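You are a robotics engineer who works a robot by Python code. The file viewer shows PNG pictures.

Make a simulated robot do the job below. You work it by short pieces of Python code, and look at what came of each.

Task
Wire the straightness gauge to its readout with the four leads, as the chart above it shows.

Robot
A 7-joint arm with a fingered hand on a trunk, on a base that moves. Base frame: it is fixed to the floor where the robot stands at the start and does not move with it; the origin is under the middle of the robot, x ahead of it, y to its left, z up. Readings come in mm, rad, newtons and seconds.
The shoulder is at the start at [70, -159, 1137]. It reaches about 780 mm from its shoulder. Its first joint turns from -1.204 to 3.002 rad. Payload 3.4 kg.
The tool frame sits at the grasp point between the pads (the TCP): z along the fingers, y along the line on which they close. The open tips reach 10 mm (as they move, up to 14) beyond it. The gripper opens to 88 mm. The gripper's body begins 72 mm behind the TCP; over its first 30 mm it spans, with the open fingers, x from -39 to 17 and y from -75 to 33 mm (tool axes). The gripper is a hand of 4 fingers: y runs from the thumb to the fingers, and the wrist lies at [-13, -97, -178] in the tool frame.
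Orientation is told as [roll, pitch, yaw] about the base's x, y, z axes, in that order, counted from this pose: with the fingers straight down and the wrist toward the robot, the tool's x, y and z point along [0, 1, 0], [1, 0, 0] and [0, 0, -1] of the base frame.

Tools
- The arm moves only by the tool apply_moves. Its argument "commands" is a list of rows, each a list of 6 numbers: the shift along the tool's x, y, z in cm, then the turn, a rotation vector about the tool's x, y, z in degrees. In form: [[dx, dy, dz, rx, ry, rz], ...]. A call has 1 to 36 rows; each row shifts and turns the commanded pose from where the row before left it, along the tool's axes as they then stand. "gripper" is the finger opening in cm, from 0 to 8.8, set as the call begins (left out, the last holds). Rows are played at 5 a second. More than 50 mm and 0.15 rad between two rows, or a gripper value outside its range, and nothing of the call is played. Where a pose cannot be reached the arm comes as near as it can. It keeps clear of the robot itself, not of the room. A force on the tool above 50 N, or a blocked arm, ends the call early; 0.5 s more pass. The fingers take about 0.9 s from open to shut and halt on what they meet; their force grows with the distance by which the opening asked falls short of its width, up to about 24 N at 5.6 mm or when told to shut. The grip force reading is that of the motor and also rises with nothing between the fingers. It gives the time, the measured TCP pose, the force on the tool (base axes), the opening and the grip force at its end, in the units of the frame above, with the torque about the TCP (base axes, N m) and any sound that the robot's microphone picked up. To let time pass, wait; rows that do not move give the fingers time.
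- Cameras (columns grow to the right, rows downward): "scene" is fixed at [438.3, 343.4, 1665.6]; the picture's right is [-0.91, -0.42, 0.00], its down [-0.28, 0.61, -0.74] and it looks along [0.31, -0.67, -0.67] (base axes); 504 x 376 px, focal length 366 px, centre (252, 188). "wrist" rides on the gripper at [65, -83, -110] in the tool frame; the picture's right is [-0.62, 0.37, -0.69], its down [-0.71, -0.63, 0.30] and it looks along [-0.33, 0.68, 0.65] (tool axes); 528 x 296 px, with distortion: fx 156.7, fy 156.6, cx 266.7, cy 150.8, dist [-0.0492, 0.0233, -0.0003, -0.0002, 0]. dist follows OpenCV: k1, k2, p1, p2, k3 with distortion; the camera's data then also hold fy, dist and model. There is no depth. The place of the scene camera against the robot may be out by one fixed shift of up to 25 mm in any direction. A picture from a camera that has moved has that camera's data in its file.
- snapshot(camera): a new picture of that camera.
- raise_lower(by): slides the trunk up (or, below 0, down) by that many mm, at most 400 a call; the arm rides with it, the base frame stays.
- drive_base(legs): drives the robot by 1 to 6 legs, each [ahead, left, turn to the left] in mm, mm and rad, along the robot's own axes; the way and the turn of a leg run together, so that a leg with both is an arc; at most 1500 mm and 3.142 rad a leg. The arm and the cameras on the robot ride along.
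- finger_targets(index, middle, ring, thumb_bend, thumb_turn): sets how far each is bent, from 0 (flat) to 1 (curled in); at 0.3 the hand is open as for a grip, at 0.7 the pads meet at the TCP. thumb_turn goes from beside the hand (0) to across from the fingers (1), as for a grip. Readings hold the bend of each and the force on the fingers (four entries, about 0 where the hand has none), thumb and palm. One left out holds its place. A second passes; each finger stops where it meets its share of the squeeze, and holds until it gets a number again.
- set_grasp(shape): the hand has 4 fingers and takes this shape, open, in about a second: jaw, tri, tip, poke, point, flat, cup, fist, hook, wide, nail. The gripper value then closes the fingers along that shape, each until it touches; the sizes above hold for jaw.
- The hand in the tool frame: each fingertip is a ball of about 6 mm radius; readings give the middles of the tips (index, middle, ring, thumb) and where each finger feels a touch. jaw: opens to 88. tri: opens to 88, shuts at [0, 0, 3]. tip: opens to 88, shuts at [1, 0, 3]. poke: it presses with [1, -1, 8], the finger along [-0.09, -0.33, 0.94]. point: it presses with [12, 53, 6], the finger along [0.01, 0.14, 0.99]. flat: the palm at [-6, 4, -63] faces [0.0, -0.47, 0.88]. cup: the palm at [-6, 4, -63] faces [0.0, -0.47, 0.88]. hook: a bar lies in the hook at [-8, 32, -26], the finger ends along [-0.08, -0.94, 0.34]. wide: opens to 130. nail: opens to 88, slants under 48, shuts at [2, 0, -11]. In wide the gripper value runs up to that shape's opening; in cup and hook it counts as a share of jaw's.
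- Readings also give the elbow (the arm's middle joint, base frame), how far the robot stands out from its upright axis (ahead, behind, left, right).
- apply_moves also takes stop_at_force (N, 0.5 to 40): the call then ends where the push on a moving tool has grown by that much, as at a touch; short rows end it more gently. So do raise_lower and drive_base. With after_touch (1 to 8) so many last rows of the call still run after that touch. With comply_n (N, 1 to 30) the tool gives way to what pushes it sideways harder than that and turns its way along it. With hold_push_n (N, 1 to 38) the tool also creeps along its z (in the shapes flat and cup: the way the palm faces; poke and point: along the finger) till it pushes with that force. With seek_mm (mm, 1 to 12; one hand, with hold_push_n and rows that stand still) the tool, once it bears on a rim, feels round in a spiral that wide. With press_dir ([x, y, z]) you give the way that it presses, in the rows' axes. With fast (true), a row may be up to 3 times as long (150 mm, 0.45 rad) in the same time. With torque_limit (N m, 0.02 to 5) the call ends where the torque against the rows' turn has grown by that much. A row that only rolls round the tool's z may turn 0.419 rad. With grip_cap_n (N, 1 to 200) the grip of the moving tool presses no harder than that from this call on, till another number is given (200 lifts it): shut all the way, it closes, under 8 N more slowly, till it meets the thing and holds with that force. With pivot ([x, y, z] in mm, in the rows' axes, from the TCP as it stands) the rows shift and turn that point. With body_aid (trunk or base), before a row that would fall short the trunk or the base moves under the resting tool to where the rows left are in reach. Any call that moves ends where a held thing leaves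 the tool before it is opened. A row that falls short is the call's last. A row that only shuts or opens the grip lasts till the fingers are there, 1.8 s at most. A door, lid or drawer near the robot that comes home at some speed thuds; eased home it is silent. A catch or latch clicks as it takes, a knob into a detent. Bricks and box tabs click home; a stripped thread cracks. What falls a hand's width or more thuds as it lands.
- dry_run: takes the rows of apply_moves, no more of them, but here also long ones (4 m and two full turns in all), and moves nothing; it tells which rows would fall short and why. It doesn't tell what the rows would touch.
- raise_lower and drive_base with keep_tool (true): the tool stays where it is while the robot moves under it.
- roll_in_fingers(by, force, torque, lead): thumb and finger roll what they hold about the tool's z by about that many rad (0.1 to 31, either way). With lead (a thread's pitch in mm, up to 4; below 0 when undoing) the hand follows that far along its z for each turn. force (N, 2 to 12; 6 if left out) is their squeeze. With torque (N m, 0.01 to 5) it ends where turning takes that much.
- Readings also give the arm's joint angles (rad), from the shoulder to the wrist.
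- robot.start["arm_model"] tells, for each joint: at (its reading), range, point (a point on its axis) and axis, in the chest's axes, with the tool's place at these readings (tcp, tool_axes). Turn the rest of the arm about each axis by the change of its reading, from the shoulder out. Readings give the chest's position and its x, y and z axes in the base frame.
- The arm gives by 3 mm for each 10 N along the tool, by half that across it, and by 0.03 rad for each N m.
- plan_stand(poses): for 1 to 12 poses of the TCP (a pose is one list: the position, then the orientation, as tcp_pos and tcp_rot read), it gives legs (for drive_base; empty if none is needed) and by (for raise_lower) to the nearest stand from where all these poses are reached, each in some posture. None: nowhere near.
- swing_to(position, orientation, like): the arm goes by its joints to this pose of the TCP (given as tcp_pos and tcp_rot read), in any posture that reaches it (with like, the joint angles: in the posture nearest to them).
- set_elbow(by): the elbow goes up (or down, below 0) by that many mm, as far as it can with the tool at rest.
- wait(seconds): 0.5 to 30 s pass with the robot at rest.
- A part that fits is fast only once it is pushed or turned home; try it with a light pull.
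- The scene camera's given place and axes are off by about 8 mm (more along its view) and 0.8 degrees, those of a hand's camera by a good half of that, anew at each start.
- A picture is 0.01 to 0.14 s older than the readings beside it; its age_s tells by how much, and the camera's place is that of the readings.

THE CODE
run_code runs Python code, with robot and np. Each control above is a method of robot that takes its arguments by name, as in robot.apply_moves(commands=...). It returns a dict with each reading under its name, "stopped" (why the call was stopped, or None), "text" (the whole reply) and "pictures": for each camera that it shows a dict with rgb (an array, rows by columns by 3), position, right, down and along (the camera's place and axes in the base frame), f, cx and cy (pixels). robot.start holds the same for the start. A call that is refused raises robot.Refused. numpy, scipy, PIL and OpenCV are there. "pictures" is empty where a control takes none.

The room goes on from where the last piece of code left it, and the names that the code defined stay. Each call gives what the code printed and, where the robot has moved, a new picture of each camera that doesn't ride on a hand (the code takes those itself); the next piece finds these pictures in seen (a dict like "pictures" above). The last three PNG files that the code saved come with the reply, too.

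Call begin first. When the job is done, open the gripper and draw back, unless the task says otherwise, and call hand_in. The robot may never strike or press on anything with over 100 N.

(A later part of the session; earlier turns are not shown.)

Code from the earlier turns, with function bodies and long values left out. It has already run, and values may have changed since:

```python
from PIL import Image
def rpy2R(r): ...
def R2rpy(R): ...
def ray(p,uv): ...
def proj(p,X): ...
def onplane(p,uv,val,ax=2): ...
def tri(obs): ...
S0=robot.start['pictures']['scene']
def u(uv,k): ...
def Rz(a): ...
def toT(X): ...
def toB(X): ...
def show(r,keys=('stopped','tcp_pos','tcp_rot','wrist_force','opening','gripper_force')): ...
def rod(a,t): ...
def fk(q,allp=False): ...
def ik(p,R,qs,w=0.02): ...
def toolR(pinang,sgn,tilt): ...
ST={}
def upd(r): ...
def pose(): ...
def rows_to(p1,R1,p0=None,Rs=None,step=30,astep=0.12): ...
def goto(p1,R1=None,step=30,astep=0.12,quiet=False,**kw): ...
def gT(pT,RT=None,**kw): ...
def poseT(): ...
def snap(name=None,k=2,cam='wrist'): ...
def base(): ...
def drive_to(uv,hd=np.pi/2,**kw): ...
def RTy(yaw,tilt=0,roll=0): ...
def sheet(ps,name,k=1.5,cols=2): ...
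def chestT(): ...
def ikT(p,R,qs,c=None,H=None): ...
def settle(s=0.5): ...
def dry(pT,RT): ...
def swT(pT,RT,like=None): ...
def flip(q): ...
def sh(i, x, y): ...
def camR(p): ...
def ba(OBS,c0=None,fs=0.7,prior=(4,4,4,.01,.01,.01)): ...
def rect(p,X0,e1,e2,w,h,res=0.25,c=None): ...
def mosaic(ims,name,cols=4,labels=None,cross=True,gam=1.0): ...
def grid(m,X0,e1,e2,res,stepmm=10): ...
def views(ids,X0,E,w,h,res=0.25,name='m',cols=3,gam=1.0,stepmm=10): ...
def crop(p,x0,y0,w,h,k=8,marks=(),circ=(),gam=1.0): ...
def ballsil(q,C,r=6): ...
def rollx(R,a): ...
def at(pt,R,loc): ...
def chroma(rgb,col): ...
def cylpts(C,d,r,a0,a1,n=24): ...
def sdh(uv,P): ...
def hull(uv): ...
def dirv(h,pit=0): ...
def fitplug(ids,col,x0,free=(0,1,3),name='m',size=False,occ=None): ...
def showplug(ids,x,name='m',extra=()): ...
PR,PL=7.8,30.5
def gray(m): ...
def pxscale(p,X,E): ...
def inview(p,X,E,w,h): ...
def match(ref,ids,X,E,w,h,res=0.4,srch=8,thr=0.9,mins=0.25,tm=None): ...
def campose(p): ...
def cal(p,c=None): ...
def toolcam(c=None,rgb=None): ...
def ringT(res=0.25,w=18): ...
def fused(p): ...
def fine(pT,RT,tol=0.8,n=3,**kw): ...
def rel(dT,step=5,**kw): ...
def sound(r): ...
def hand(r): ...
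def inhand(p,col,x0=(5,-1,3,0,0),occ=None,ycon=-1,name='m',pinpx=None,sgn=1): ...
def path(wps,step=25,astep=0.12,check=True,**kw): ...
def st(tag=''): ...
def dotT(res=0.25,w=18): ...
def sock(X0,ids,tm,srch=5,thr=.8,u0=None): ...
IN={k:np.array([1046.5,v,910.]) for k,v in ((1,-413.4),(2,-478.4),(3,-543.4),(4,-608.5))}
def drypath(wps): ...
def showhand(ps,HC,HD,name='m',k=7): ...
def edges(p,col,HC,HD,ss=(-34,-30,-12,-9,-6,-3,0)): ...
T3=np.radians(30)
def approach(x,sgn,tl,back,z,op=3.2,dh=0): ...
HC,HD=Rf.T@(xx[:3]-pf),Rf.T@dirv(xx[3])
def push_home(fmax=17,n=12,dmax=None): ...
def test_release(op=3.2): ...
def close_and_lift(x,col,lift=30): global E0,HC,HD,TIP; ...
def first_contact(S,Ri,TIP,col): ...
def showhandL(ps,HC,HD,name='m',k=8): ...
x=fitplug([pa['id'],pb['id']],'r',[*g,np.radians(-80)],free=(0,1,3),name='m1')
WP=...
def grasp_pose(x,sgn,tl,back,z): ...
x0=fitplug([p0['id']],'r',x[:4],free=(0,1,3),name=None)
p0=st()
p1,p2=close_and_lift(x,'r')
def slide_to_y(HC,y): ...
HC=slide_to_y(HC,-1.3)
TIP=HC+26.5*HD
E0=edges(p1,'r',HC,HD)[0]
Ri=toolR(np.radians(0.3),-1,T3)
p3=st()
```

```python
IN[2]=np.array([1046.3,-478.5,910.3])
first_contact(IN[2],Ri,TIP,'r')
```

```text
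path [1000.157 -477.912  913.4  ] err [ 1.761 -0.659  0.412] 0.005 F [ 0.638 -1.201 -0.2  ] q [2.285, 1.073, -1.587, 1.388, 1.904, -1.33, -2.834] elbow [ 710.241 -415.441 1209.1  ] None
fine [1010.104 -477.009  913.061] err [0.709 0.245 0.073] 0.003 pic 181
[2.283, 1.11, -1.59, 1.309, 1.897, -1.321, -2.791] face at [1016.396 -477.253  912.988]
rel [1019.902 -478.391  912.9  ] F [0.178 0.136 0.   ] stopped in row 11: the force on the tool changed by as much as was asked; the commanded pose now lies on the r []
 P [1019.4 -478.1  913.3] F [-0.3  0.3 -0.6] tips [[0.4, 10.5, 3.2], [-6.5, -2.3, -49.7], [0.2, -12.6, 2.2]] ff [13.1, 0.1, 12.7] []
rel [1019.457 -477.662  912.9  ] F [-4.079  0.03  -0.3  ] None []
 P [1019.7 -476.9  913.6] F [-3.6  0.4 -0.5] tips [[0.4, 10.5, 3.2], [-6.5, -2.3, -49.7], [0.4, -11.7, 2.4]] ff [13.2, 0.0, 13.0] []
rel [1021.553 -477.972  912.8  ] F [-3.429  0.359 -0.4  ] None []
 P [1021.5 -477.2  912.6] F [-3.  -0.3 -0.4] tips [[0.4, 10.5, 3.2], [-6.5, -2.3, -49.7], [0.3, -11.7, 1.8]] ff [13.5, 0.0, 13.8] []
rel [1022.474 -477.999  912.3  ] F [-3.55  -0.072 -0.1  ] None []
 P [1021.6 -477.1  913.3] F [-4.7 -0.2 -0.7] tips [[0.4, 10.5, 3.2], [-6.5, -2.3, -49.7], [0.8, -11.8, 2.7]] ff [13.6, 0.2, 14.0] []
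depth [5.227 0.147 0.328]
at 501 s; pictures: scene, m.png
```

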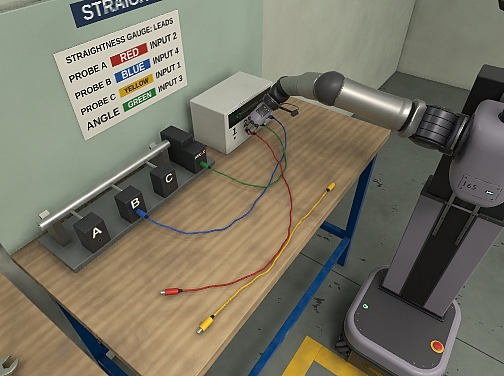

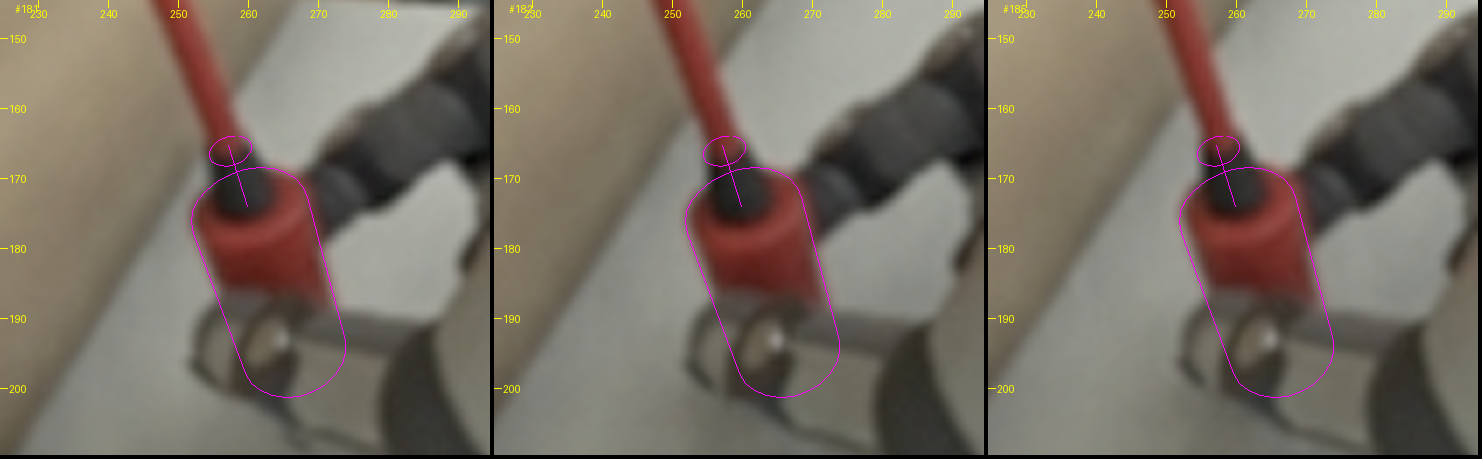

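```python
sn,ps=push_home()
if sn:
    test_release(3.0)
    r=path([([965,-520,980],toolR(np.radians(-75),-1,0))],step=15);p=st();Image.fromarray(p['rgb']).resize((1584,888),Image.BICUBIC).save('w.png')
    showplug([p['id']],[1031,-478.5,910.3,0,0,PR,PL])
else: showhand(ps[-3:],HC,HD)
```

```text
rel [1022.928 -477.708  913.   ] F [-7.24  -0.476  0.   ] None []
 P [1022.8 -476.9  912.8] F [-6.5  0.2 -0.2] tips [[0.4, 10.5, 3.2], [-6.5, -2.3, -49.7], [0.8, -11.8, 2.7]] ff [14.1, 0.0, 14.0] []
rel [1023.887 -477.931  912.6  ] F [-7.588  0.272  0.3  ] None []
 P [1023.4 -477.3  912.8] F [-7.5 -0.   0. ] tips [[0.4, 10.5, 3.2], [-6.5, -2.3, -49.7], [0.8, -10.7, 2.5]] ff [14.3, 0.0, 14.2] []
rel [1024.812 -477.447  914.4  ] F [-9.374  0.03  -1.1  ] None []
 P [1023.8 -476.5  914.3] F [-9.1  0.1 -0.5] tips [[0.4, 10.5, 3.2], [-6.5, -2.3, -49.7], [2.5, -11.3, 2.7]] ff [14.3, 0.0, 14.5] []
rel [1026.81  -477.776  913.1  ] F [-8.683 -1.975  0.   ] None []
 P [1025.9 -478.4  912.9] F [-8.5 -1.5  0.3] tips [[3.6, 10.7, 4.0], [-6.5, -2.3, -49.7], [2.5, -11.3, 2.7]] ff [13.0, 0.0, 14.5] []
rel [1026.508 -478.852  914.6  ] F [-8.853 -1.092  0.3  ] None []
 P [1026.4 -478.2  914. ] F [-9.4 -0.8  0.6] tips [[3.6, 10.7, 4.0], [-6.5, -2.3, -49.7], [3.0, -10.4, 2.3]] ff [13.3, 0.0, 14.6] []
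rel [1028.703 -479.143  913.8  ] F [-12.003  -0.068   1.4  ] None []
 P [1027.3 -478.4  913.7] F [-12.3  -0.1   0.5] tips [[3.6, 10.7, 4.0], [-6.5, -2.3, -49.7], [4.9, -11.5, 2.0]] ff [13.7, 0.0, 14.0] []
rel [1030.939 -479.12   913.7  ] F [-9.242 -0.657  0.8  ] None ['heard: snap']
 P [1033.1 -477.9  915. ] F [-5.3 -1.   2.1] tips [[13.5, 7.9, 2.8], [-6.5, -2.3, -49.7], [3.6, -13.0, 2.1]] ff [14.8, 0.1, 17.1] []
snap True touch [[12.6, 5.4, 2.7], None, None, [4.7, -8.8, 2.6]] [14.8, 0.1, 0.0, 0.0, 17.1, 0.1]
rel [1031.758 -477.028  913.7  ] F [-5.794  1.533  0.1  ] stopped in row 1: the force on the tool changed by as much as was asked; the commanded pose now lies on the ro []
seat P [1031.1 -477.1  913.7] F [-5.2  0.4  0.3] tips [[1.3, 11.4, 2.8], [-6.5, -2.3, -49.7], [2.2, -11.9, 1.8]] ff [15.3, 0.0, 15.1] []
rel [1031.581 -477.164  913.5  ] F [-6.156  0.242  0.8  ] None []
 P [1031.4 -477.   913.7] F [-4.2  0.7  1.5] tips [[2.2, 11.4, 3.5], [-6.5, -2.3, -49.7], [4.1, -11.6, 1.7]] ff [12.9, 0.0, 12.8] []
rel [1030.818 -476.903  913.3  ] F [-2.625  0.412  1.7  ] None []
 P [1029.7 -477.3  913.4] F [-2.   0.4  1.2] tips [[0.6, 11.0, 3.4], [-6.5, -2.3, -49.7], [1.9, -11.1, 2.0]] ff [13.3, 0.1, 12.9] []
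rel [1030.425 -476.979  913.2  ] F [-2.074  0.721  2.1  ] None []
 P [1029.6 -477.3  913.3] F [-1.6  0.3  1.3] tips [[0.6, 11.0, 3.4], [-6.5, -2.3, -49.7], [1.9, -11.1, 2.0]] ff [13.3, 0.0, 13.0] []
rel [1029.586 -478.973  913.5  ] F [0.045 0.823 1.4  ] None []
 P [1028.6 -478.2  912.8] F [-0.3  0.4  0.9] tips [[0.6, 11.0, 3.4], [-6.5, -2.3, -49.7], [0.3, -10.4, 2.5]] ff [13.1, 0.0, 13.0] []
rel [1028.333 -478.807  913.5  ] F [1.892 1.28  0.3  ] None []
 P [1027.7 -479.1  912.7] F [2.4 0.6 0.4] tips [[0.6, 11.0, 3.4], [-6.5, -2.3, -49.7], [0.3, -10.4, 2.5]] ff [13.3, 0.0, 12.4] []
rel [1027.86  -478.999  913.3  ] F [3.577 0.993 0.9  ] None []
 P [1027.4 -478.4  912.6] F [4.4 0.6 0.2] tips [[0.6, 11.0, 3.4], [-6.5, -2.3, -49.7], [0.5, -12.3, 2.2]] ff [12.8, 0.0, 12.2] []
rel [1028.076 -479.06   913.   ] F [ 1.651  0.419 -0.3  ] None []
neutral P [1027.7 -478.4  912.6] F [2.2 0.5 0.8] tips [[0.6, 11.0, 3.4], [-6.5, -2.3, -49.7], [0.5, -12.3, 2.2]] ff [12.8, 0.0, 12.6] []
open 28.6 gf 0.1 ff [0.1, 0.0, 0.0, 0.1, 0.0, 0.0] tips [[0.6, 20.5, 3.5], [-7.0, -2.1, -40.1], [-21.6, -5.5, -47.2], [0.0, -22.2, 2.1]] F [-0.279 -0.665  0.1  ] None
[]
rel [1022.569 -478.49   919.   ] F [-0.272  0.355  0.2  ] None []
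rel [1011.351 -478.407  963.4  ] F [ 0.759 -0.77  -0.9  ] None []
held True
path [ 963.717 -520.358  980.6  ] err [-1.283 -0.358  0.6  ] 0.006 F [1.103 0.619 0.3  ] q [2.283, 0.792, -1.751, 1.682, 1.805, -0.99, -1.445] elbow [ 667.542 -365.506 1255.1  ] None
 P [ 963.6 -519.7  980.3] F [ 0.2  0.1 -0.2] tips [[0.6, 20.5, 3.5], [-7.0, -2.1, -40.1], [0.0, -22.2, 2.1]] ff [0.0, 0.1, 0.0] []
at 530 s; pictures: scene, w.png, m.png
```

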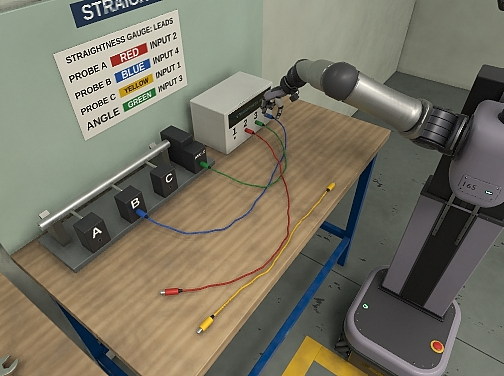

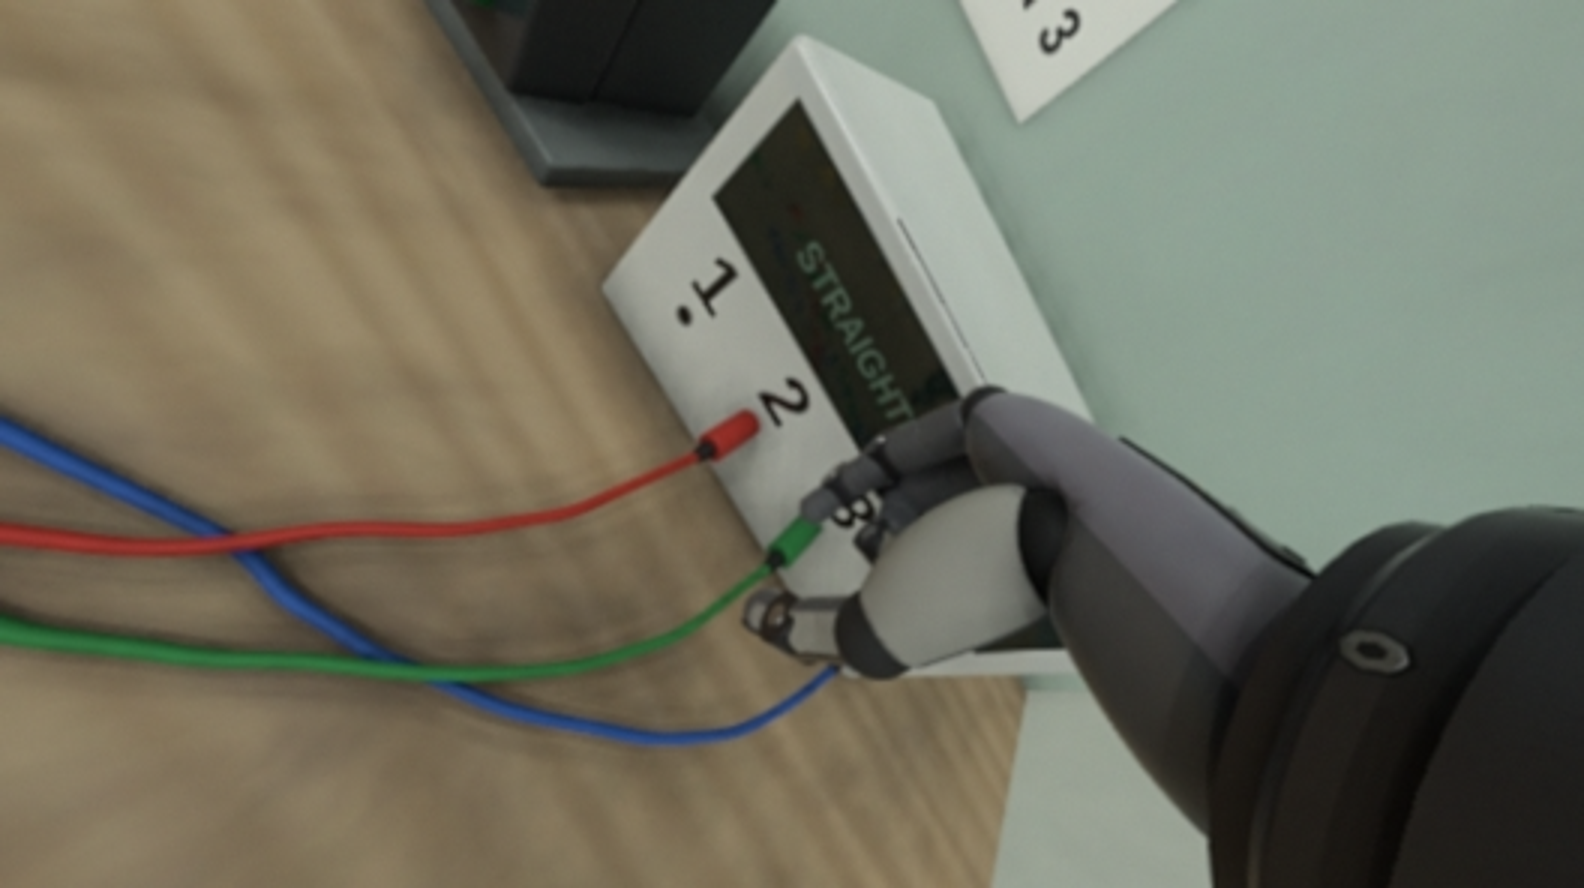

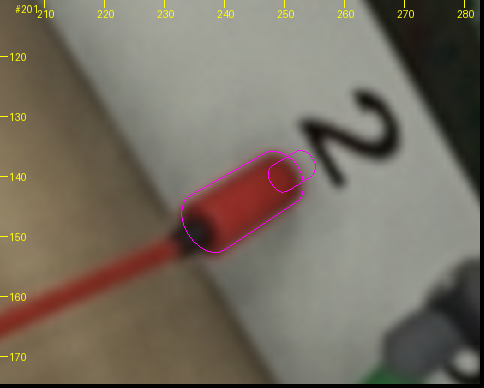

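```python
s=snap(cam='scene');print(toT(onplane(S0,(171,291),878)))
r=path([([880,-450,1010],toolR(np.radians(90),1,0))])
upd(robot.set_grasp(shape='tri'))
drive_to([330,60])
r=path([([930,120,960],toolR(np.radians(70),1,np.radians(15)))],gripper=3.2);pa=st()
r=path([([830,100,925],toolR(np.radians(55),1,0))]);pb=st()
sheet([pa,pb],'w',k=2,cols=1)
SA=sock([1046.3,166.6,910],[pa['id'],pb['id'],15,17],ringT(),srch=5,thr=.6)
```

```text
[816.598 136.011 878.   ]
path [ 881.987 -449.62  1010.6  ] err [1.987 0.38  0.6  ] 0.002 F [ 0.385 -0.944 -0.3  ] q [2.15, 0.332, -1.658, 2.087, 1.751, -0.829, -1.122] elbow [ 567.478 -283.631 1277.4  ] None
base (array([335.547,  69.318]), 1.561) tcp [ 925.883  176.742 1010.3  ] stop None
path [930.548 120.715 960.4  ] err [0.548 0.715 0.4  ] 0.003 F [-0.37   0.336  0.2  ] q [2.248, 0.565, -1.627, 2.142, 2.072, -0.824, -1.162] elbow [ 672.229  305.351 1274.9  ] None
 P [929.8 120.2 959.3] F [-0.2 -0.2 -0.1] tips [[6.5, 21.3, 2.4], [-7.8, 21.3, 3.6], [-0.4, -22.6, 2.9]] ff [0.0, 0.1, 0.0] []
path [831.282  98.365 925.7  ] err [ 1.282 -1.635  0.7  ] 0.004 F [ 0.801 -0.457  1.2  ] q [2.096, 0.337, -1.435, 2.443, 2.149, -0.524, -1.061] elbow [ 615.034  357.59  1262.6  ] None
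 P [830.7  99.  926.2] F [-0.  -0.1 -0.3] tips [[6.5, 21.3, 2.4], [-7.8, 21.3, 3.6], [-0.4, -22.6, 2.9]] ff [0.0, 0.0, 0.0] []
    203 [1046.3    166.464  909.325] scale 0.48
    204 [1046.3    166.215  909.275] scale 0.71
    15 [1046.3    166.759  909.737] scale 0.55
    17 [1046.3    166.294  910.248] scale 0.70
tri [1046.003  166.485  909.853] [ 0.1 -0.1 -0.  -0.4  0.1  0.2 -0.3  0.3]
at 541 s; pictures: scene, w.png
```

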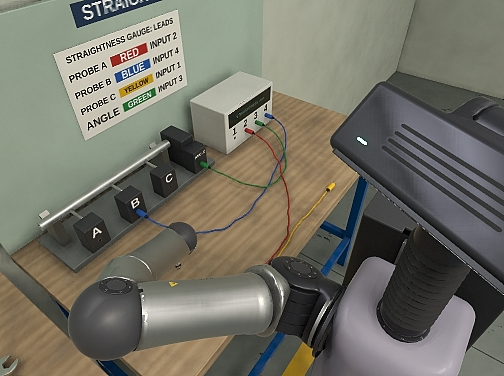

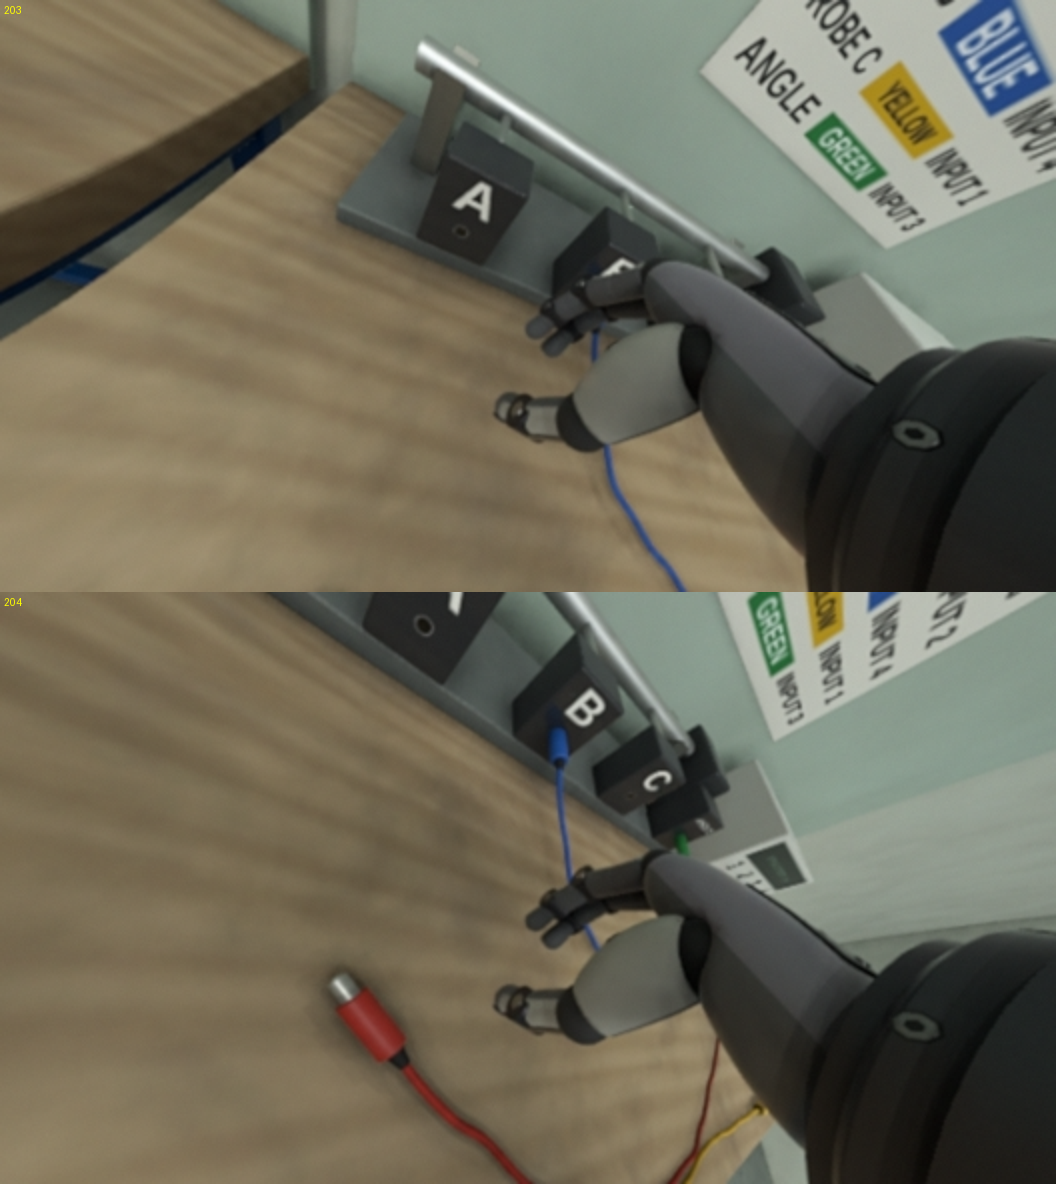

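```python
SA=np.array([1046.3,166.5,909.8])
g=toT(onplane(cal(pb),u((372,1022-592),2),868.3))
x=fitplug([pb['id']],'r',[*g,np.radians(48)],free=(0,1,3),name='m1')
pg,Rg=grasp_pose(x,1,0,1.5,871.6);Ri=toolR(0,1,0)
drypath([(pg+[0,0,25],Rg),(pg,Rg),(pg+[0,0,45],Rg),([880,165,930],toolR(np.radians(20),1,0)),([945,166,920],Ri),([1031,166,913],Ri)])
```

```text
plug [804.423 149.971 868.3     0.75    0.      7.8    30.5  ] heading deg 43.0 rms 0.116
10 every row is in reach
at 541 s; pictures: scene, m1.png
```

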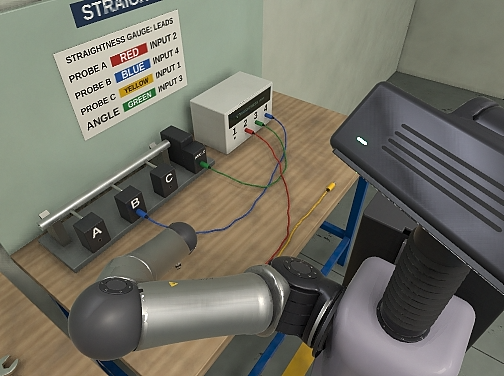

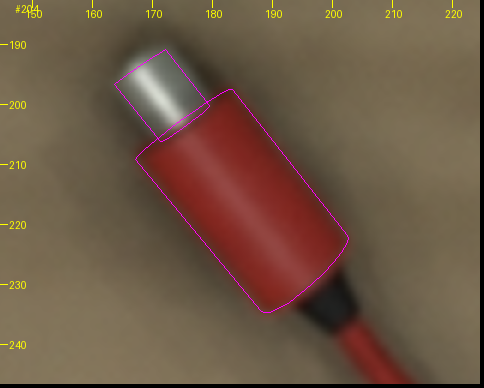

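```python
r=path([(pg+[0,0,40],Rg)],step=15);pc=st()
x=fitplug([pb['id'],pc['id']],'r',x[:4],free=(0,1,3),name=None)
pg,Rg=grasp_pose(x,1,0,1.5,871.6)
gT(pg+[0,0,2],Rg,step=4,stop_at_force=3);p0=fine(pg,Rg)
x0=fitplug([p0['id']],'r',x[:4],free=(0,1,3));pf,Rf=fused(p0);c0=Rf.T@(x0[:3]-pf);print(c0,Rf.T@dirv(x0[3]))
```

```text
path [805.123 149.138 910.8  ] err [ 0.433  1.654 -0.8  ] 0.001 F [-0.366  0.846  0.4  ] q [2.335, 0.222, -1.196, 2.447, 2.063, -0.044, -0.716] elbow [ 584.822  335.181 1314.3  ] None
 P [805.1 149.1 911.3] F [ 0.1  0.2 -0.2] tips [[6.5, 21.3, 2.4], [-7.8, 21.3, 3.6], [-0.4, -22.6, 2.9]] ff [0.1, 0.0, 0.0] []
plug [804.691 150.058 868.3     0.748   0.      7.8    30.5  ] heading deg 42.9 rms 0.107
goto: T [803.729 148.972 874.2  ] err [-1.223  1.4    0.6  ] rot 0.007 F [ 0.132 -0.687  0.5  ] stop None
fine [806.861 148.937 870.096] err [ 1.909  1.365 -1.504] 0.004 pic 208
plug [806.498 151.416 868.3     0.758   0.      7.8    30.5  ] heading deg 43.4 rms 0.097
[ 1.427 -2.056  1.801] [ 1.    -0.008 -0.001]
at 548 s; pictures: scene, m.png
```

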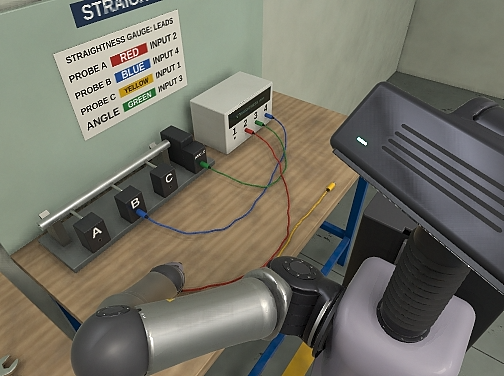

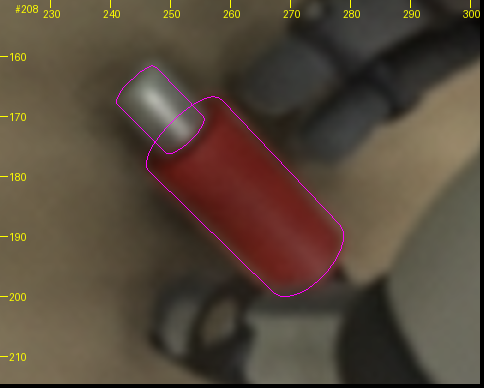

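```python
print(toT(ST['mean force']))
rel(np.array([0,0,0.8])-1.0*dirv(x0[3]),step=1);p0=st()
p1,p2=close_and_lift(x0,'r',lift=40)
showhandL([p0,p1,p2],HC,HD)
```

```text
[-0.018  0.465  0.   ]
rel [804.586 148.221 872.2  ] F [ 0.174 -0.374  0.2  ] None []
 P [804.9 147.4 872. ] F [-0.3 -0.   0.1] tips [[6.5, 21.3, 2.4], [-7.8, 21.3, 3.6], [-0.4, -22.6, 2.9]] ff [0.0, 0.0, 0.0] []
open 11.7 gf 13.8 ff [7.2, 5.7, 0.0, 0.0, 12.9, 0.0] tips [[6.3, 12.0, 3.1], [-7.5, 12.5, 3.2], [-20.4, -5.9, -51.7], [-0.4, -10.8, 2.0]] F [-0.215  0.06   0.1  ] None
[[6.9, 7.5, 2.6], [-7.7, 8.3, 2.7], None, [-0.2, -6.9, 1.3]]
 P [804.9 147.4 871.9] F [-0.2  0.2 -0.2] tips [[6.3, 12.0, 3.1], [-7.5, 12.5, 3.2], [-0.4, -10.8, 2.0]] ff [7.2, 5.7, 12.9] []
plug [805.699 148.423 868.3     0.775   0.      7.8    30.5  ] heading deg 44.4 rms 0.100
fit [ 1.249 -0.208  3.627] [ 1.    -0.025 -0.002] [27.741 -0.872  3.57 ] prior centre [ 3.874 -1.854  3.626]
rel [805.081 146.177 913.   ] F [ 0.585 -0.397 -0.6  ] None []
 P [805.5 146.9 913.3] F [-0.2  0.1 -0.4] tips [[6.3, 12.0, 3.1], [-7.5, 12.5, 3.2], [-0.4, -10.8, 2.0]] ff [7.3, 5.6, 12.8] []
[[-13.   -13.     1.8    0.25  -1.25  -3.    -5.4 ]
 [ 12.95   0.6    8.5    8.35   8.5    8.75   8.4 ]] 
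 [[ 0.    0.   -0.15  0.4   0.1   0.   -0.05]
 [-7.55  2.   -0.1   0.05 -0.2  -0.3  -0.75]]
at 555 s; pictures: scene, m.png
```

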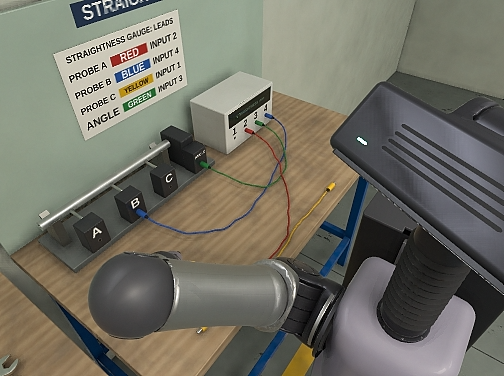

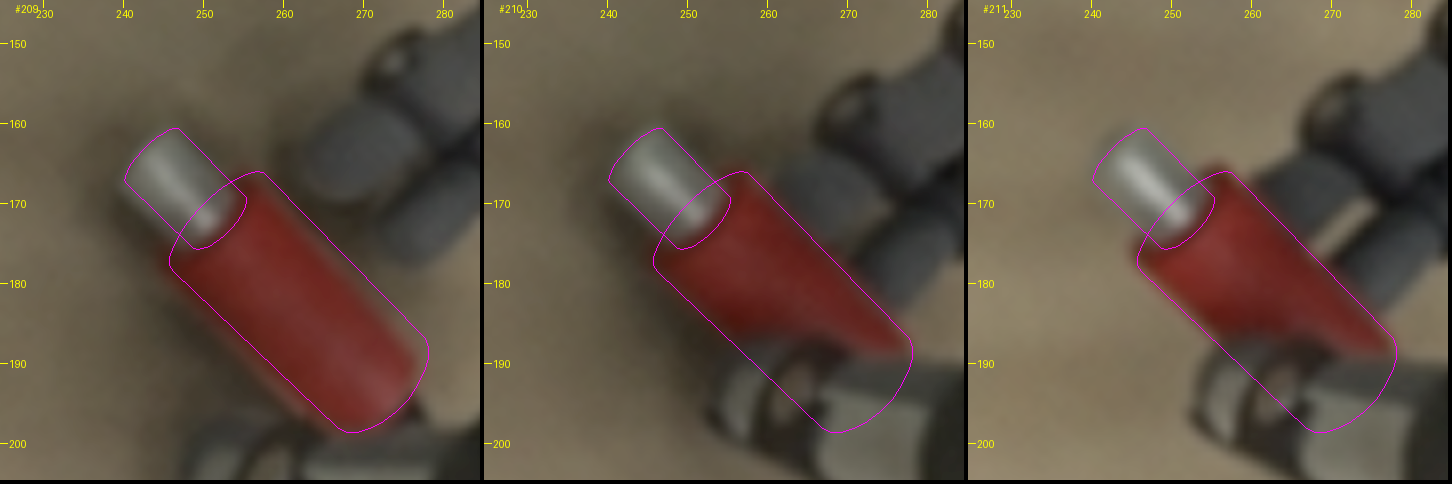

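```python
TIP=np.array([27.8,-0.6,3.8]);Ri=toolR(np.radians(-1),1,0)
r=path([([880,165,925],toolR(np.radians(20),1,0)),(at(SA-[70,0,-3],Ri,TIP),Ri)],step=12,stop_at_force=4)
p3=st();Image.fromarray(p3['rgb']).resize((1584,888),Image.BICUBIC).save('w.png')
showhandL([p1,p2,p3],HC,HD)
```

```text
path [947.853 166.812 916.1  ] err [-0.64   0.427 -0.5  ] 0.004 F [-0.064 -0.725 -0.2  ] q [2.728, 0.827, -1.124, 1.487, 2.51, 1.061, -0.871] elbow [ 720.141  215.075 1290.6  ] None
 P [947.3 166.7 915.1] F [ 0.2  0.2 -0.2] tips [[6.3, 12.0, 3.1], [-7.5, 12.5, 3.2], [-0.4, -10.8, 2.0]] ff [7.3, 5.8, 12.9] []
at 562 s; pictures: scene, w.png, m.png
```

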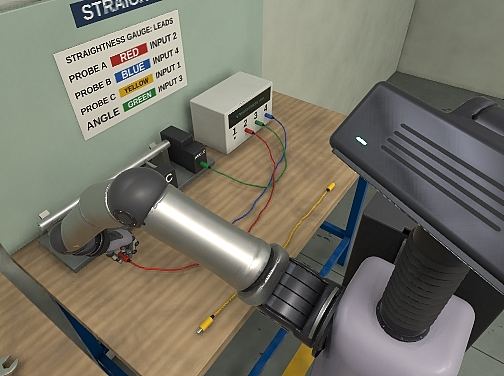

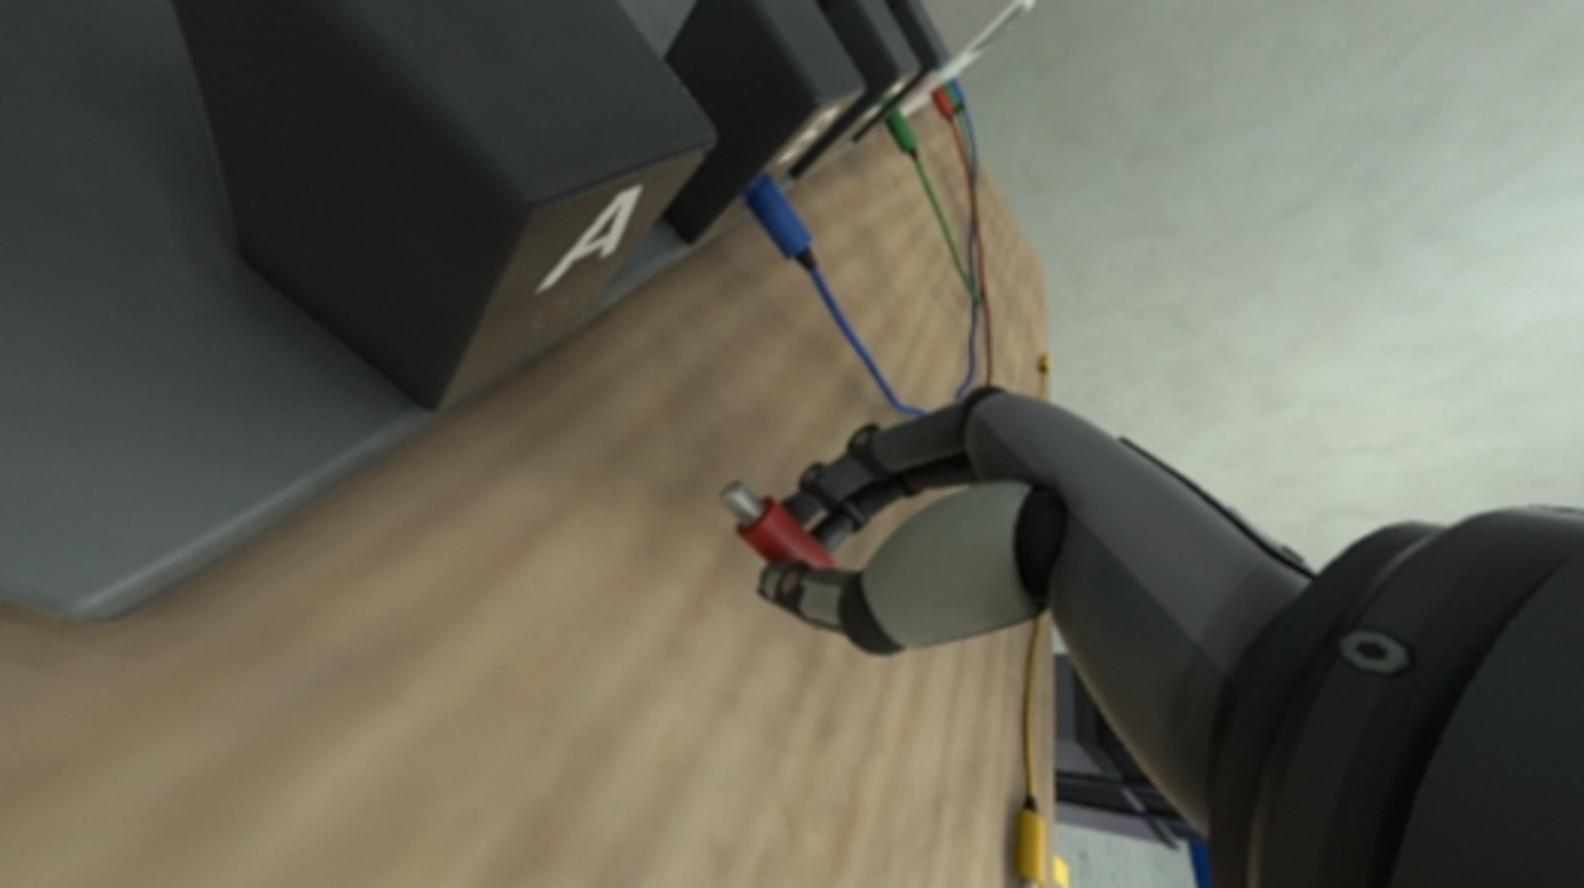

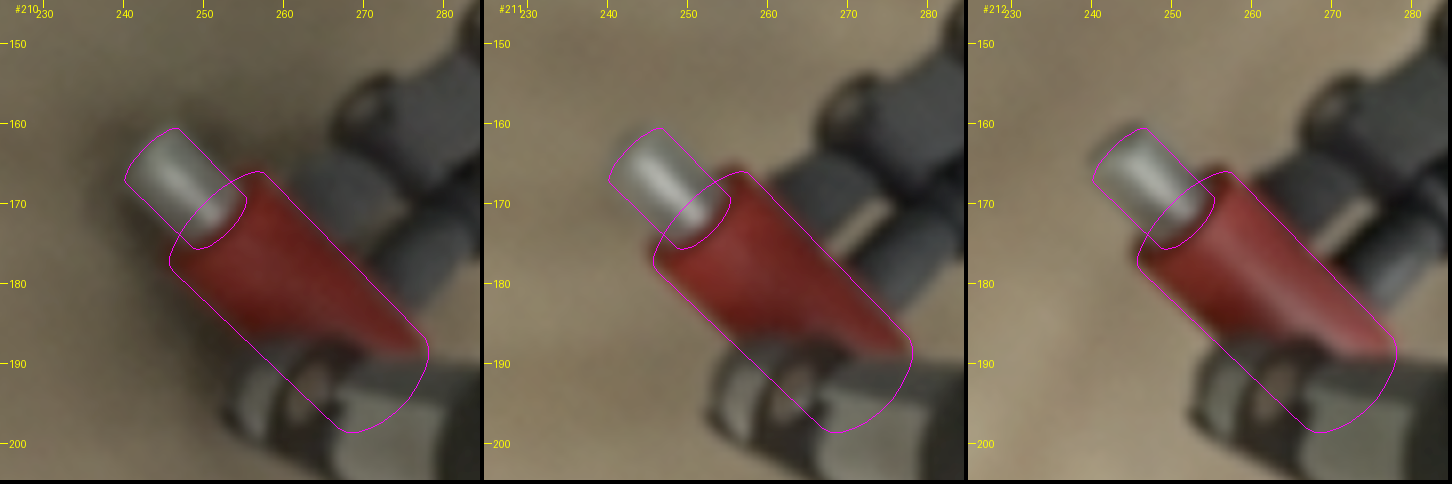

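```python
TIP=np.array([27.8,-0.2,4.2])
drypath([(at(SA+[13,0,0],Ri,TIP),Ri)])
first_contact(SA,Ri,TIP,'r')
```

```text
2 every row is in reach
path [1001.12   166.772  912.6  ] err [ 0.619 -0.014 -1.4  ] 0.006 F [-0.113  0.589  0.1  ] q [2.676, 1.005, -1.056, 1.148, 2.487, 1.204, -0.965] elbow [ 745.68  205.12 1246.7 ] None
fine [1011.331  168.042  915.335] err [-0.169  1.257  1.335] 0.007 pic 215
[2.679, 1.037, -1.047, 1.08, 2.485, 1.23, -0.993] face at [1018.501  166.785  914.   ]
rel [1015.668  168.959  915.6  ] F [-1.575 -0.812  0.3  ] stopped in row 8: the force on the tool changed by as much as was asked; the commanded pose now lies on the ro []
 P [1016.   168.4  915.5] F [-1.  -0.3 -0.1] tips [[7.6, 11.1, 3.6], [-6.5, 12.1, 3.4], [1.3, -11.7, 1.9]] ff [7.7, 5.4, 13.0] []
rel [1016.231  168.15   913.8  ] F [-2.47   0.136  0.   ] None []
 P [1016.1  167.5  914.1] F [-2.6 -0.5  0.5] tips [[6.6, 11.1, 3.4], [-7.6, 11.1, 1.7], [0.5, -11.9, 1.9]] ff [8.7, 5.4, 13.8] []
rel [1018.01   167.372  913.8  ] F [-6.085 -0.661 -0.5  ] None []
 P [1017.8  167.3  913.8] F [-5.5 -1.1 -0. ] tips [[6.4, 9.8, 3.0], [-6.8, 11.9, 3.3], [-1.3, -11.4, 1.9]] ff [7.9, 5.8, 13.0] []
rel [1018.203  166.9    913.7  ] F [-7.414 -0.102 -0.6  ] None []
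 P [1017.5  167.2  913.6] F [-8.  -0.5 -0.1] tips [[6.4, 9.8, 3.0], [-7.1, 11.7, 2.8], [-0.2, -11.8, 2.2]] ff [7.8, 5.8, 13.2] []
depth [-1.052  0.365 -0.478]
at 574 s; pictures: scene, m.png
```

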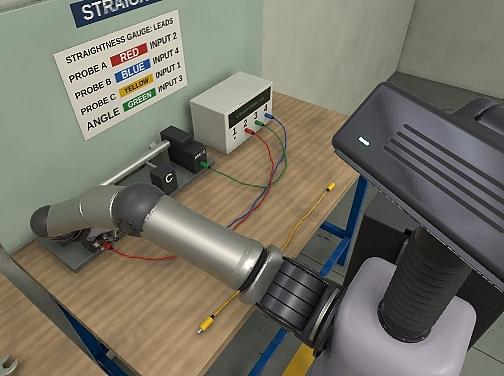

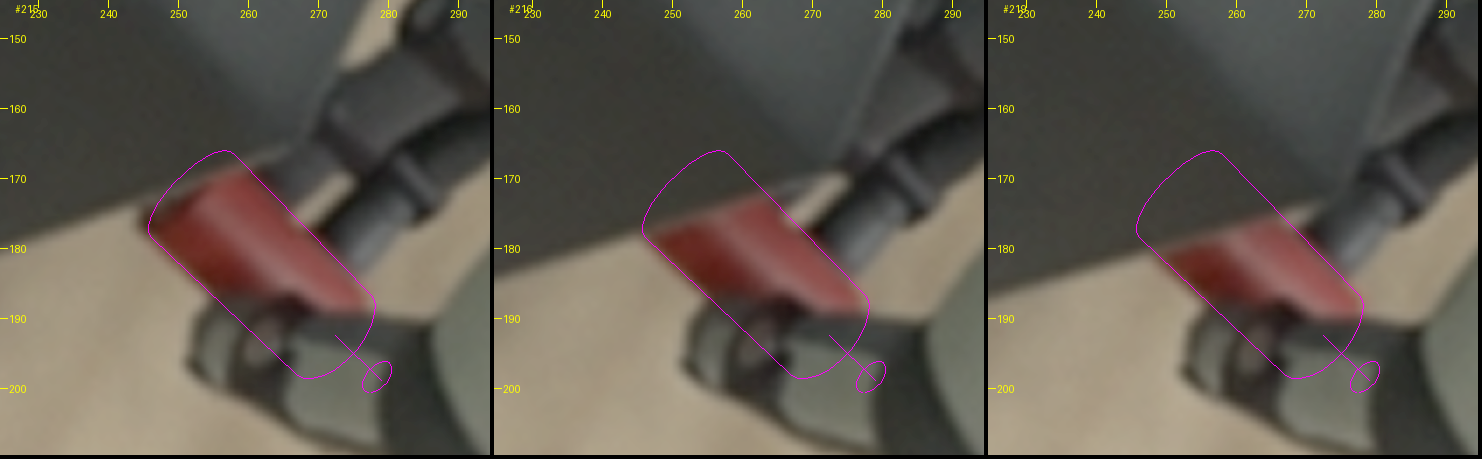

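```python
rel([-8,0,0],step=1.5);p=st()
print((edges(p,'r',HC,HD,ss=(0,3,6,9))[0]-edges(p3,'r',HC,HD,ss=(0,3,6,9))[0]).T)
p=fine(at(SA+[-7,-1.0,0],Ri,TIP),Ri,tol=0.6,n=4)
r=rel([14,0,0],step=1,stop_at_force=2.5);p=st()
for i in range(3):
    F=toT(ST['mean force']);lat=np.clip(F*0.3,-.5,.5)*(np.abs(F)>1.0);lat[0]=1.5
    r=rel(lat,step=0.85,stop_at_force=5);p=st()
    if r['stopped'] or toT(ST['mean force'])[0]<-5.8: break
print('depth',(fused(p)[0]+fused(p)[1]@TIP-SA),ST['moment'],ST.get('touch'))
```

```text
rel [1011.514  166.734  914.6  ] F [-1.341 -0.971 -0.7  ] None []
 P [1011.8  167.7  914.8] F [-0.1 -0.4 -0.6] tips [[8.5, 10.6, 2.4], [-7.1, 11.3, 2.8], [1.7, -12.6, 3.1]] ff [8.7, 4.3, 12.9] []
[[-0.15 -0.5  -0.5  -0.6 ]
 [-0.3  -0.6  -0.3  -0.65]]
fine [1012.437  164.613  914.088] err [ 0.936 -1.172  0.088] 0.005 pic 224
rel [1019.479  164.498  913.7  ] F [-1.175  0.283 -1.   ] stopped in row 10: the force on the tool changed by as much as was asked; the commanded pose now lies on the r []
 P [1019.7  164.5  914.1] F [-1.5  0.1 -0.5] tips [[8.5, 10.6, 2.4], [-7.2, 12.5, 2.8], [0.3, -12.7, 3.1]] ff [7.3, 5.5, 13.2] []
rel [1019.695  164.438  913.9  ] F [-3.671 -0.502  0.1  ] None []
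 P [1020.1  164.5  914.3] F [-3.4  0.  -0.6] tips [[8.5, 10.6, 2.4], [-7.2, 12.5, 2.8], [0.3, -12.7, 3.1]] ff [7.3, 5.5, 13.2] []
rel [1020.152  165.238  914.1  ] F [-3.86  0.48 -0.4 ] None []
 P [1020.1  164.9  914.2] F [-4.2 -0.2 -0.4] tips [[8.5, 10.6, 2.4], [-7.2, 12.5, 2.8], [0.3, -12.7, 3.1]] ff [7.7, 5.5, 13.0] []
rel [1023.071  164.883  915.7  ] F [-4.411  0.17   0.   ] None []
 P [1022.6  165.   914.8] F [-4.5  0.5 -0.4] tips [[8.5, 10.6, 2.4], [-7.2, 12.5, 2.8], [0.9, -11.8, 3.5]] ff [8.0, 5.0, 13.3] []
depth [ 4.086 -1.746  0.828] [-0.03, 0.01, 0.01] [[7.8, 7.0, 2.9], [-7.0, 8.0, 3.5], None, [0.7, -7.5, 3.4]]
at 587 s; pictures: scene
```

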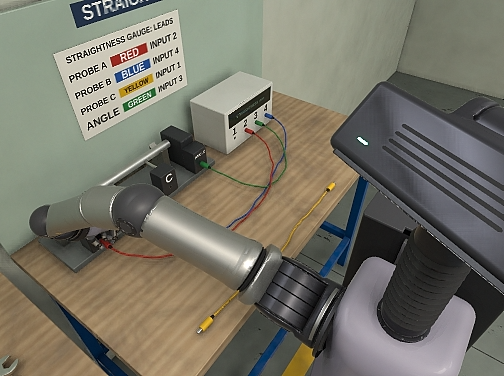

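```python
sn,ps=push_home()
if sn:
    test_release(3.4)
    r=path([([985,135,970],toolR(np.radians(55),1,np.radians(10)))],step=15);p=st();Image.fromarray(p['rgb']).resize((1584,888),Image.BICUBIC).save('w.png')
    showplug([p['id']],[1031,166.5,910,0,0,PR,PL])
```

```text
rel [1022.021  166.107  915.2  ] F [-6.413 -0.011 -0.3  ] None []
 P [1022.2  165.6  914.4] F [-5.8 -0.  -0.4] tips [[8.5, 10.6, 2.4], [-7.2, 12.5, 2.8], [-0.5, -11.7, 2.5]] ff [7.6, 5.2, 13.1] []
rel [1022.373  165.869  915.3  ] F [-7.055  0.68  -0.5  ] None []
 P [1022.7  165.2  914.9] F [-7.   0.7 -0.6] tips [[8.5, 10.6, 2.4], [-7.2, 12.5, 2.8], [-0.5, -11.7, 2.5]] ff [7.1, 5.5, 13.3] []
rel [1024.019  163.131  914.1  ] F [-8.751 -0.563 -0.5  ] None []
 P [1024.3  163.9  914.3] F [-8.1 -0.  -0.2] tips [[7.2, 11.0, 3.2], [-7.2, 12.5, 2.8], [-0.5, -11.7, 2.5]] ff [7.4, 5.5, 13.2] []
rel [1024.51   165.873  914.7  ] F [-9.729 -0.242 -1.1  ] None []
 P [1024.8  165.5  914.8] F [-11.    0.4  -0.4] tips [[7.2, 11.0, 3.2], [-7.2, 12.5, 2.8], [-0.5, -11.7, 2.5]] ff [7.6, 5.6, 13.8] []
rel [1028.276  165.884  914.2  ] F [-8.154  0.57  -0.7  ] None ['heard: snap']
 P [1027.7  165.8  914.7] F [-8.2  0.5 -0.7] tips [[7.2, 11.0, 3.2], [-7.2, 12.5, 2.8], [-0.5, -11.7, 2.5]] ff [8.0, 5.2, 14.0] []
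snap True touch [[7.7, 6.7, 3.1], [-7.7, 7.8, 3.0], None, [1.2, -7.5, 2.7]] [8.0, 5.2, 0.1, 0.0, 14.0, 0.0]
rel [1028.941  165.605  915.   ] F [-9.525  0.816 -0.6  ] None []
seat P [1028.7  165.4  914.8] F [-9.3  0.8 -0.4] tips [[7.2, 11.0, 3.2], [-7.2, 12.5, 2.8], [-0.5, -11.7, 2.5]] ff [7.7, 5.1, 13.9] []
rel [1028.374  165.903  914.8  ] F [-6.119  0.045  0.1  ] None []
 P [1027.9  165.9  915. ] F [-5.6  0.7 -0.5] tips [[8.0, 11.2, 3.2], [-7.2, 12.5, 2.8], [1.9, -12.0, 3.3]] ff [8.1, 4.9, 13.7] []
rel [1027.672  166.379  914.2  ] F [-3.048  1.552 -0.2  ] None []
 P [1027.3  166.1  914.8] F [-3.5  1.2 -0.6] tips [[8.0, 11.2, 3.2], [-7.2, 12.5, 2.8], [1.9, -12.0, 3.3]] ff [7.9, 4.7, 13.9] []
rel [1027.437  166.538  914.   ] F [-1.367  0.755 -0.3  ] None []
 P [1026.9  166.3  914.5] F [-1.4  0.9 -0.4] tips [[8.0, 11.2, 3.2], [-7.2, 12.5, 2.8], [1.6, -12.3, 3.0]] ff [8.5, 5.0, 13.7] []
rel [1027.143  166.481  914.   ] F [ 0.094  2.157 -0.4  ] None []
 P [1026.9  166.1  914.4] F [ 0.5  1.7 -0.2] tips [[8.0, 11.2, 3.2], [-7.2, 12.5, 2.8], [1.5, -11.6, 3.1]] ff [7.4, 4.6, 14.0] []
rel [1026.724  165.484  914.6  ] F [ 2.621  1.726 -0.8  ] None []
 P [1026.8  164.8  914.5] F [2.4 1.5 0.1] tips [[8.0, 11.2, 3.2], [-7.2, 12.5, 2.8], [1.5, -11.6, 3.1]] ff [7.5, 4.9, 14.0] []
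rel [1026.471  165.741  914.5  ] F [3.184 0.918 0.1  ] None []
 P [1026.3  165.   914.6] F [ 3.4  0.9 -0.5] tips [[8.0, 11.2, 3.2], [-7.2, 12.5, 2.8], [2.2, -11.9, 3.3]] ff [7.8, 4.7, 13.8] []
rel [1026.686  165.68   914.6  ] F [ 1.764 -0.17   0.5  ] None []
neutral P [1026.8  165.1  914.4] F [1.6 0.3 0. ] tips [[8.0, 11.2, 3.2], [-7.2, 12.5, 2.8], [0.9, -11.4, 2.3]] ff [8.3, 5.3, 13.8] []
open 33.6 gf 0.1 ff [0.1, 0.0, 0.1, 0.1, 0.0, 0.0] tips [[8.2, 22.9, 3.0], [-6.9, 22.2, 3.1], [-21.1, -6.1, -47.3], [0.8, -24.1, 2.9]] F [0.706 0.034 0.6  ] None
[]
rel [1020.801  165.567  920.2  ] F [ 0.389 -0.434 -0.7  ] None []
rel [1008.526  165.854  964.9  ] F [-0.076  0.393 -0.4  ] None []
held True
path [985.548 134.958 971.1  ] err [ 0.548 -0.042  1.1  ] 0.009 F [-0.457 -0.801 -0.6  ] q [2.906, 0.574, -1.506, 1.876, 2.258, 0.122, -1.524] elbow [ 673.726  186.903 1352.1  ] None
 P [985.2 134.9 971.8] F [-0.1  0.  -0.1] tips [[8.2, 22.9, 3.0], [-6.9, 22.2, 3.1], [0.8, -24.1, 2.9]] ff [0.0, 0.0, 0.1] []
at 614 s; pictures: scene, w.png, m.png
```

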